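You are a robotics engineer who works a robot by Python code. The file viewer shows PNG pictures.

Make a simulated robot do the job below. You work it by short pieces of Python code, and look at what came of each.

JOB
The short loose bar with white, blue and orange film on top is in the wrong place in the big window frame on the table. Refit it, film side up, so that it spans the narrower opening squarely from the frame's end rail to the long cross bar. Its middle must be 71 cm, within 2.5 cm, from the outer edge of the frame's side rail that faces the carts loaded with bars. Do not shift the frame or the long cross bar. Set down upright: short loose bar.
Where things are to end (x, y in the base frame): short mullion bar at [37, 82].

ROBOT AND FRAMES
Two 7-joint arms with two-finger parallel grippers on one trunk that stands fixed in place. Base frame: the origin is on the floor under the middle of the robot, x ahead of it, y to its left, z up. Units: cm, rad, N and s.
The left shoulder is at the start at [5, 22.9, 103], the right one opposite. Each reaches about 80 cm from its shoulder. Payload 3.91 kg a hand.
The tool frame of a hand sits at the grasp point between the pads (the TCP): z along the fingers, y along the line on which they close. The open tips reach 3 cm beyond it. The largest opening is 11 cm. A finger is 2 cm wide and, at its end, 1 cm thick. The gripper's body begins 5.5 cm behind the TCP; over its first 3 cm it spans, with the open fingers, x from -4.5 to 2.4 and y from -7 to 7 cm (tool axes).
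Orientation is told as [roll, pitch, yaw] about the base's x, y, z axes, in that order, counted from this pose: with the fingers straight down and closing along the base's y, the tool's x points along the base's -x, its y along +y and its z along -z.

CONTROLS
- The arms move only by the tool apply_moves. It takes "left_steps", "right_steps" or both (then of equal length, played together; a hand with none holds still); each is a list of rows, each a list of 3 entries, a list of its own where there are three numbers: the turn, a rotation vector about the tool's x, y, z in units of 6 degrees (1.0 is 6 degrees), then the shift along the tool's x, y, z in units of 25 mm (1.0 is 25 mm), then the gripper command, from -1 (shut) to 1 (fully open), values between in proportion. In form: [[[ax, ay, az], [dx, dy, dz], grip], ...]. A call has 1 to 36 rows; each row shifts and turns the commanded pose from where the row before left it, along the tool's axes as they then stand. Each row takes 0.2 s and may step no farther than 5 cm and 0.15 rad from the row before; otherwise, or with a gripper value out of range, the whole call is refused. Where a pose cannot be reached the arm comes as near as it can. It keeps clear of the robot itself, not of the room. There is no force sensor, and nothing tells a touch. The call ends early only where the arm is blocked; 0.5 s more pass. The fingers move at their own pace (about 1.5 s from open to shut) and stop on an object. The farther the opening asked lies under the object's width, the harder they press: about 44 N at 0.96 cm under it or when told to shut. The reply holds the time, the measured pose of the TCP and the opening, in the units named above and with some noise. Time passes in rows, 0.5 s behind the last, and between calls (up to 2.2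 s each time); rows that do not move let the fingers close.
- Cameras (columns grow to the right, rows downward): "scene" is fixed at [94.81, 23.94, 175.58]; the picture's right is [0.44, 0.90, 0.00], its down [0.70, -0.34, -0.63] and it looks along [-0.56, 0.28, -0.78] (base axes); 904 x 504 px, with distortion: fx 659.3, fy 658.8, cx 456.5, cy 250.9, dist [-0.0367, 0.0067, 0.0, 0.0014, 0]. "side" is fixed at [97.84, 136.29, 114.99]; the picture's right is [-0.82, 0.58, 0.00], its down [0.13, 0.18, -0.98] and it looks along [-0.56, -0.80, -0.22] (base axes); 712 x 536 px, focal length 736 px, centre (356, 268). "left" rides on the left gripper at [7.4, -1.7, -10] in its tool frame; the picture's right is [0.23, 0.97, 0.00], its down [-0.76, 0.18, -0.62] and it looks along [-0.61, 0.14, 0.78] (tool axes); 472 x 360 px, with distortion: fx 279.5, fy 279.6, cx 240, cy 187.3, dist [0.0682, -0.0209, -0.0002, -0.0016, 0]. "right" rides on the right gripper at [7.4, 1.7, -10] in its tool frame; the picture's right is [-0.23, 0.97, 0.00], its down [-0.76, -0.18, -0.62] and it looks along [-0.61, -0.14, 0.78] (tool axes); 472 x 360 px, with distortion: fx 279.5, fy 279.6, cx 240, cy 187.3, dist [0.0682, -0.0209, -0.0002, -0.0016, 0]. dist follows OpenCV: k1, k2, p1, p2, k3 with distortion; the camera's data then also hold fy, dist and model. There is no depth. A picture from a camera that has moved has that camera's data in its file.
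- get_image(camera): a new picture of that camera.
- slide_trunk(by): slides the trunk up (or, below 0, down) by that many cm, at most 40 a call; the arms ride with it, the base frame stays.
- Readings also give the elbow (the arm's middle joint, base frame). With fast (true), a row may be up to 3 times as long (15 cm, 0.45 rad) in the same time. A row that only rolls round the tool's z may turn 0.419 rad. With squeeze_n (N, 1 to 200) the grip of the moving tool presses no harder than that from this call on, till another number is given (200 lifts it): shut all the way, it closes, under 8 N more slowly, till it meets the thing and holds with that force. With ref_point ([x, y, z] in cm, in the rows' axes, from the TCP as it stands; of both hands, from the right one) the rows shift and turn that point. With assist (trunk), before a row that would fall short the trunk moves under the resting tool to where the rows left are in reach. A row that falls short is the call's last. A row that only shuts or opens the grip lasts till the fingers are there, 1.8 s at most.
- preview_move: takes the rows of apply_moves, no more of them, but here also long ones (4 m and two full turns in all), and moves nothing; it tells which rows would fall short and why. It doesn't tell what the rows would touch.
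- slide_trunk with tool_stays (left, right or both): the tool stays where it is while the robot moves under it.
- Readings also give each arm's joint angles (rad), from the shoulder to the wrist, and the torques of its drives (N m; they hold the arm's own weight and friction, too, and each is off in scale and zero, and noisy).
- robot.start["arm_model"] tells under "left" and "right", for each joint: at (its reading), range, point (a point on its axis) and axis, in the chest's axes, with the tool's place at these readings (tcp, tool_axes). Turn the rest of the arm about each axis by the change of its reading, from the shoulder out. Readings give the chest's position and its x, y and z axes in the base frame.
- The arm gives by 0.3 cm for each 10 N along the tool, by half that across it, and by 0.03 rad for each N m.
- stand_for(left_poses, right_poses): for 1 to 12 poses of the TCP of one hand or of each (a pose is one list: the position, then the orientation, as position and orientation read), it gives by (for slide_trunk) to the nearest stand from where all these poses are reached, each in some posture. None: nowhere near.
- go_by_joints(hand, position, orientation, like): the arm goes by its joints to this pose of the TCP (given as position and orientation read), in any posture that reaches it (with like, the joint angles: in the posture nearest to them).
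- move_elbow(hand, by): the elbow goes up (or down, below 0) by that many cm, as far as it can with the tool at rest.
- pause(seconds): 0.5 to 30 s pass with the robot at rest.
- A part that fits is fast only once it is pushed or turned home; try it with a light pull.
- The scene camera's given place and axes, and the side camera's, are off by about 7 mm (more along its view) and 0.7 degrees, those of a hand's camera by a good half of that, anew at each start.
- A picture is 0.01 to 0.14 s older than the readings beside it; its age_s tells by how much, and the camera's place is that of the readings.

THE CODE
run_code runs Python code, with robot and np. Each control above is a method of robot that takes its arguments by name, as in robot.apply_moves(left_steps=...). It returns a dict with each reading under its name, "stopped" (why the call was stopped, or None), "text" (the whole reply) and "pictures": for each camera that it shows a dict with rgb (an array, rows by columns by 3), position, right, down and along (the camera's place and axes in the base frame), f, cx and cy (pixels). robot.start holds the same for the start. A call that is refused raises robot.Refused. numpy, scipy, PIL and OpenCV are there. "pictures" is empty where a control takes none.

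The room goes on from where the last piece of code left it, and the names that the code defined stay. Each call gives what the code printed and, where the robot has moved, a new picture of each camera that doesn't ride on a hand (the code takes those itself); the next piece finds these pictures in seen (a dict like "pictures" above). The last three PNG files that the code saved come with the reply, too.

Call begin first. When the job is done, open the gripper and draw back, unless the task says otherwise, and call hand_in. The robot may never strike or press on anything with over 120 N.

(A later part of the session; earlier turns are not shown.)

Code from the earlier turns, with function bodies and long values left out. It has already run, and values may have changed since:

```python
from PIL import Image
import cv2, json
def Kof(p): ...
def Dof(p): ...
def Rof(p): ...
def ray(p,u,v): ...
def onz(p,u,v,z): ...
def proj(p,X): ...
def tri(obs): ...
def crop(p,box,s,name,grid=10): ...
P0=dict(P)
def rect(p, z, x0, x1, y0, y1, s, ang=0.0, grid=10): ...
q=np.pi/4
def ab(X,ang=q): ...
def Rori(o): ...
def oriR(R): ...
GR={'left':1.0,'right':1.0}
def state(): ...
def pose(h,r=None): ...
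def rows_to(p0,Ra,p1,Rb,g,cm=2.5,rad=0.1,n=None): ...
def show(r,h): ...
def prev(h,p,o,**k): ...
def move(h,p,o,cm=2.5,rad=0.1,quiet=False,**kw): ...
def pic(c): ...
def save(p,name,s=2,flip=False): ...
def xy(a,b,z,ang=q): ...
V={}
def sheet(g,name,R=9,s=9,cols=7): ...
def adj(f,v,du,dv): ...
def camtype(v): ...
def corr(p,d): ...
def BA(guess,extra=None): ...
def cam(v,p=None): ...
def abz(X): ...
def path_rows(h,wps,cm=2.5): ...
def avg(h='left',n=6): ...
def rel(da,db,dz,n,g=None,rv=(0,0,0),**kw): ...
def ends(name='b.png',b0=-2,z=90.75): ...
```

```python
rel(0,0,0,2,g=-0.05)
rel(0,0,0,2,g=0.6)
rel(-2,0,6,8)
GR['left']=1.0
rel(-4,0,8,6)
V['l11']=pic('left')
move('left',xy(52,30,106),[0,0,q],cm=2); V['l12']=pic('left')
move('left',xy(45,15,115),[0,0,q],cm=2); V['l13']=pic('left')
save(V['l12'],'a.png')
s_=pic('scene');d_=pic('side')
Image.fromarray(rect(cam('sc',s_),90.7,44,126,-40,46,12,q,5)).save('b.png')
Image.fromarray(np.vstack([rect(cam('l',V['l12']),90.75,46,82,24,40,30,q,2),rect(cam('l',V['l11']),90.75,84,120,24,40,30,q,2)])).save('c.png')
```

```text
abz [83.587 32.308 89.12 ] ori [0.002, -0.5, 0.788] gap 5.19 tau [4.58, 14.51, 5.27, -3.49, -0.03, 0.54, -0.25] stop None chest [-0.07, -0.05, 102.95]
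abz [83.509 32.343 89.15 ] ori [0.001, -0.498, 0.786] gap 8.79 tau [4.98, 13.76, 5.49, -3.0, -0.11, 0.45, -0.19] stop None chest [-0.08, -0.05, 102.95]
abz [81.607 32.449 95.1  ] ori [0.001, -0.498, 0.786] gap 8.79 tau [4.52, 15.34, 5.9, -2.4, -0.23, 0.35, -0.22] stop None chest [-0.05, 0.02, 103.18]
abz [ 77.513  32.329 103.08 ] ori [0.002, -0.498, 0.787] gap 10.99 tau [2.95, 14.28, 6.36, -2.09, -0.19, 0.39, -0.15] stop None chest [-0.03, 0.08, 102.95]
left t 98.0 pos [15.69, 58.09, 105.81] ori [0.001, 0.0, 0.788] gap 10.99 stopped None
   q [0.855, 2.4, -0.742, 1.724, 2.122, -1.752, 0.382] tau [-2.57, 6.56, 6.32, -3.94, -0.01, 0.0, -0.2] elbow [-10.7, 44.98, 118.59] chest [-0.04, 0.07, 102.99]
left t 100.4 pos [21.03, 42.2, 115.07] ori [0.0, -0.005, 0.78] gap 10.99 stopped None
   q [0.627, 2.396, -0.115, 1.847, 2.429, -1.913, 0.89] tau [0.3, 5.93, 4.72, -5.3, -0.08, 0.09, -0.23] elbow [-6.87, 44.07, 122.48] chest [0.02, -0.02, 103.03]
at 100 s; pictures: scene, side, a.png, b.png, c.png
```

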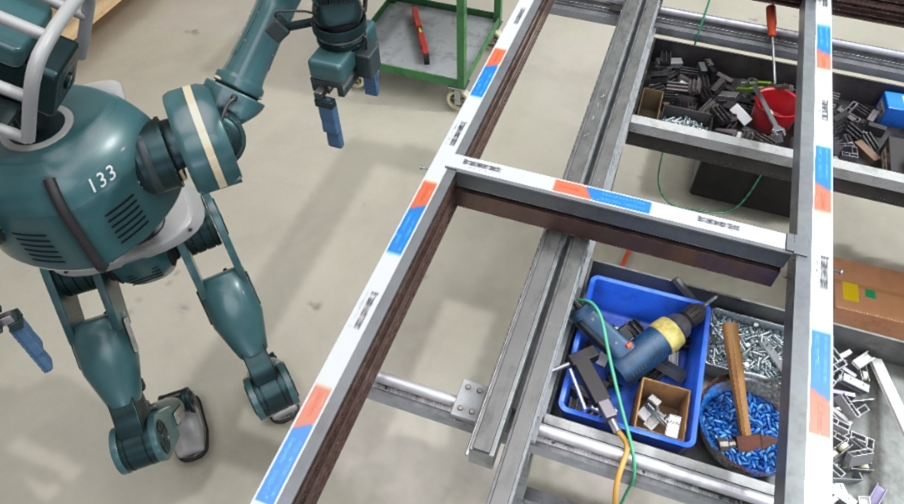

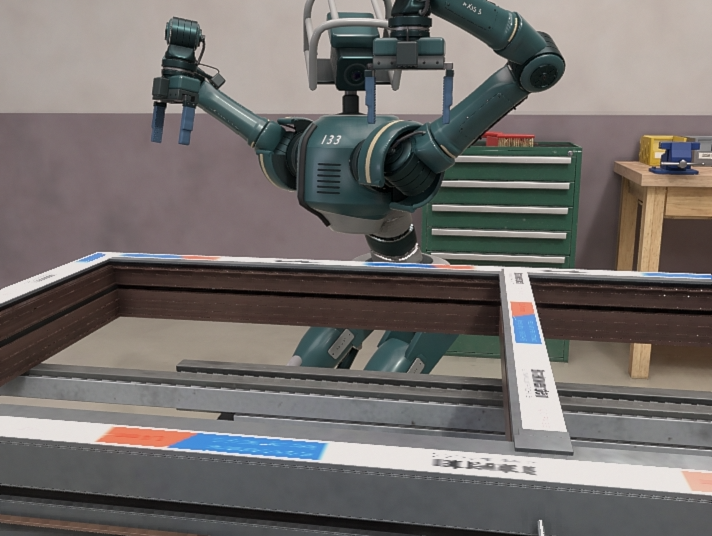

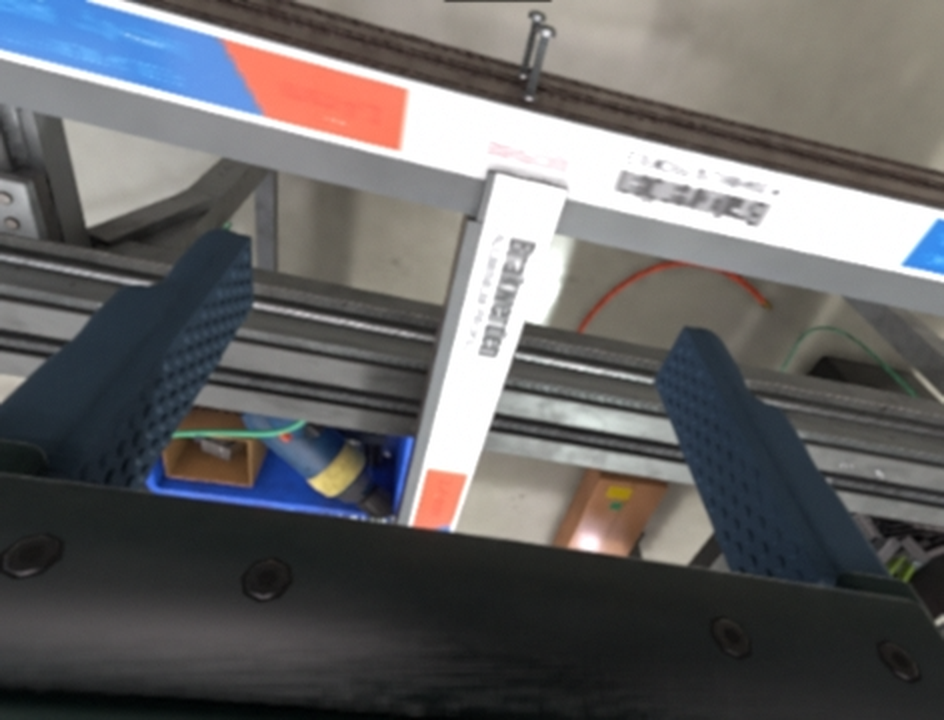

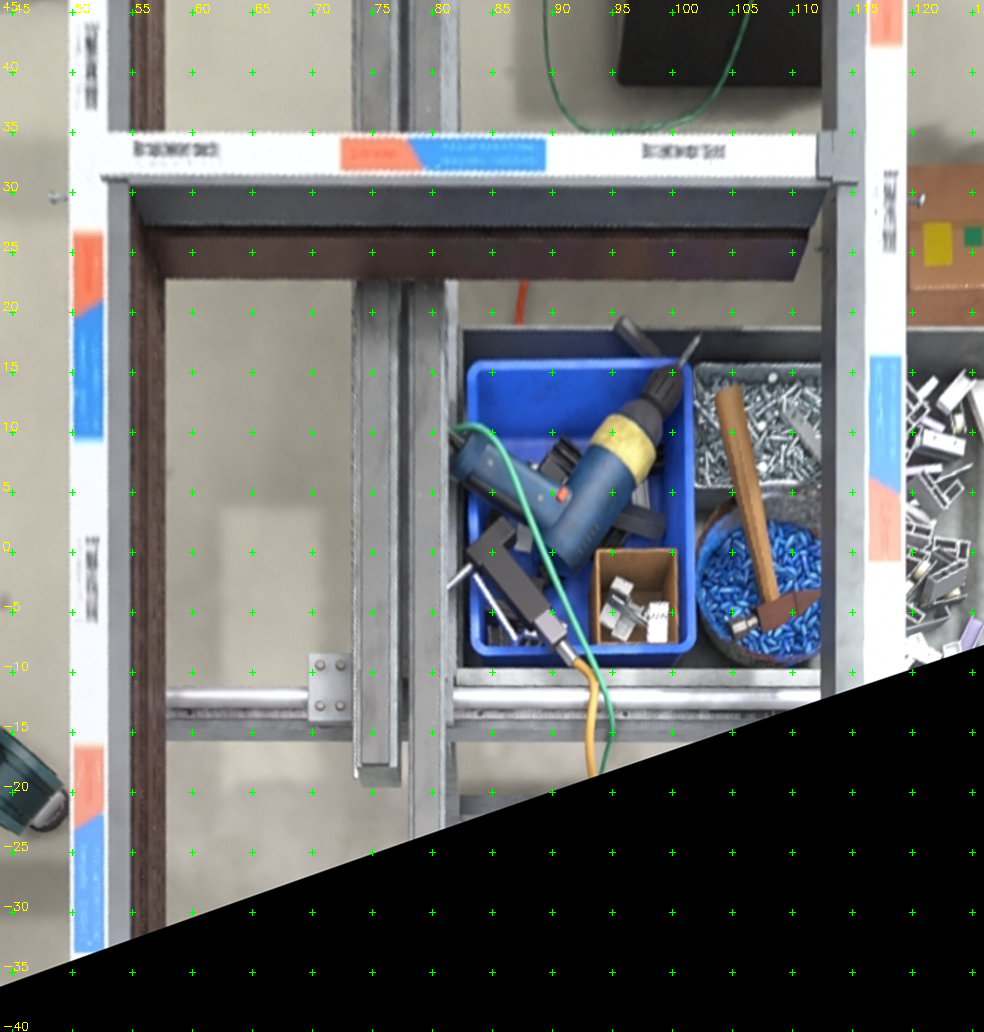

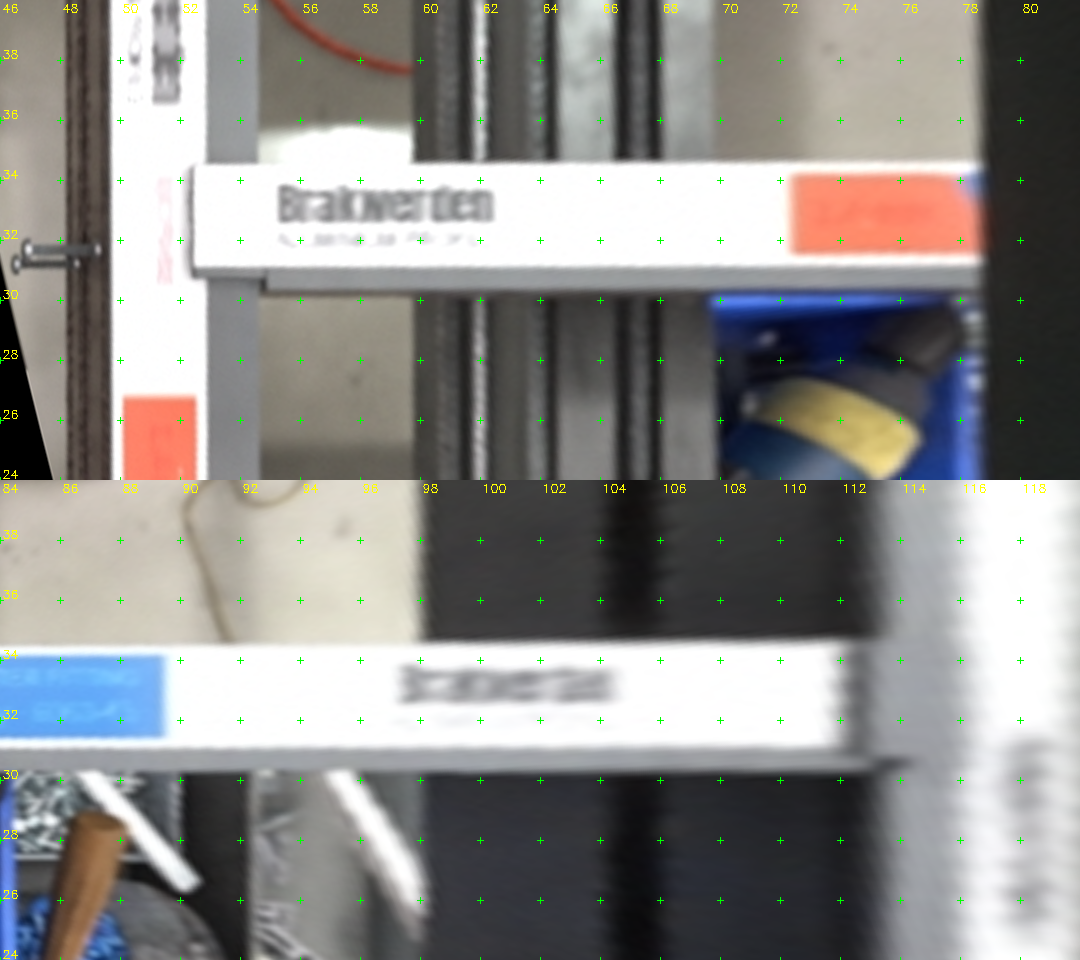

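```python
r=robot.pause(seconds=3)
s2=pic('scene');d2=pic('side')
def sh(a,b,box):
    g=lambda p: cv2.cvtColor(p['rgb'],cv2.COLOR_RGB2GRAY)[box[1]:box[3],box[0]:box[2]].astype('f4')
    W=np.eye(2,3,dtype='f4'); c,W=cv2.findTransformECC(g(a),g(b),W,cv2.MOTION_TRANSLATION); return W[:,2],round(c,3)
print('end rail',sh(P0['scene'],s2,(260,370,350,470)))
print('cross bar',sh(P0['scene'],s2,(800,130,836,225)))
print('corner side',sh(P0['side'],d2,(40,240,160,300)))
print('cross side',sh(P0['side'],d2,(80,432,340,480)))
print('bar still',sh(s_,s2,(540,170,670,225)))
print(xy(84.1,32.45,90.7), 32.45+38.27, r['left_position'],r['left_finger_gap'],r['right_position'])
```

```text
end rail (array([ 0.074, -0.039], dtype=float32), 0.993)
cross bar (array([-0.029, -0.019], dtype=float32), 1.0)
corner side (array([-0.005,  0.002], dtype=float32), 1.0)
cross side (array([-0.22 , -0.015], dtype=float32), 0.998)
bar still (array([-0.011, -0.009], dtype=float32), 1.0)
[np.float64(36.52206524828518), np.float64(82.4132953472921), 90.7] 70.72 [21.03, 42.2, 115.07] 10.99 [40.78, -9.72, 110.23]
at 103 s; pictures: scene, side
```

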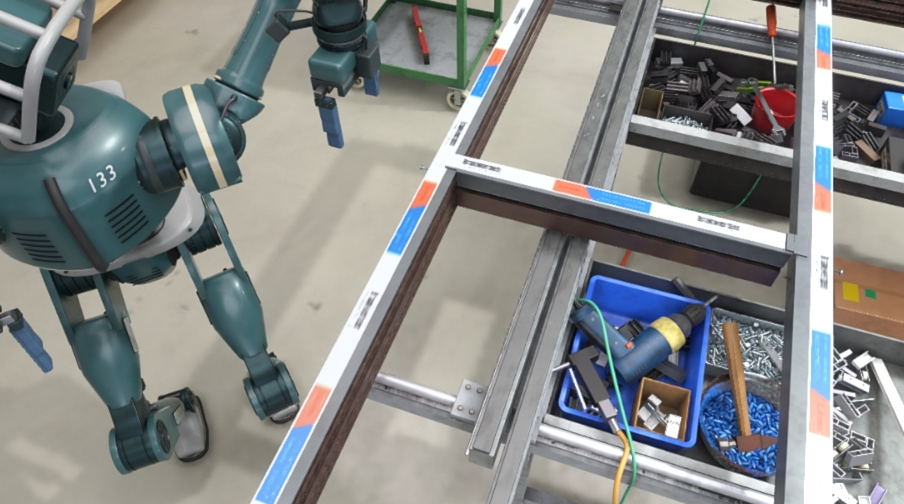

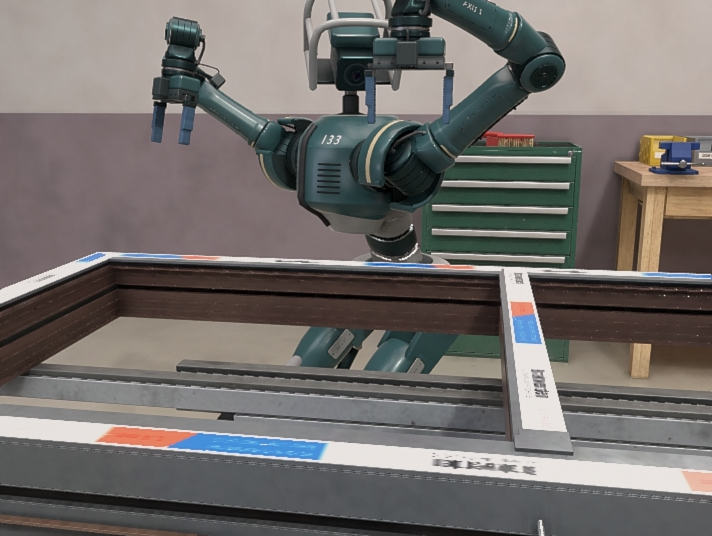

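Request:
hand_in()

```text
Handed in.
```

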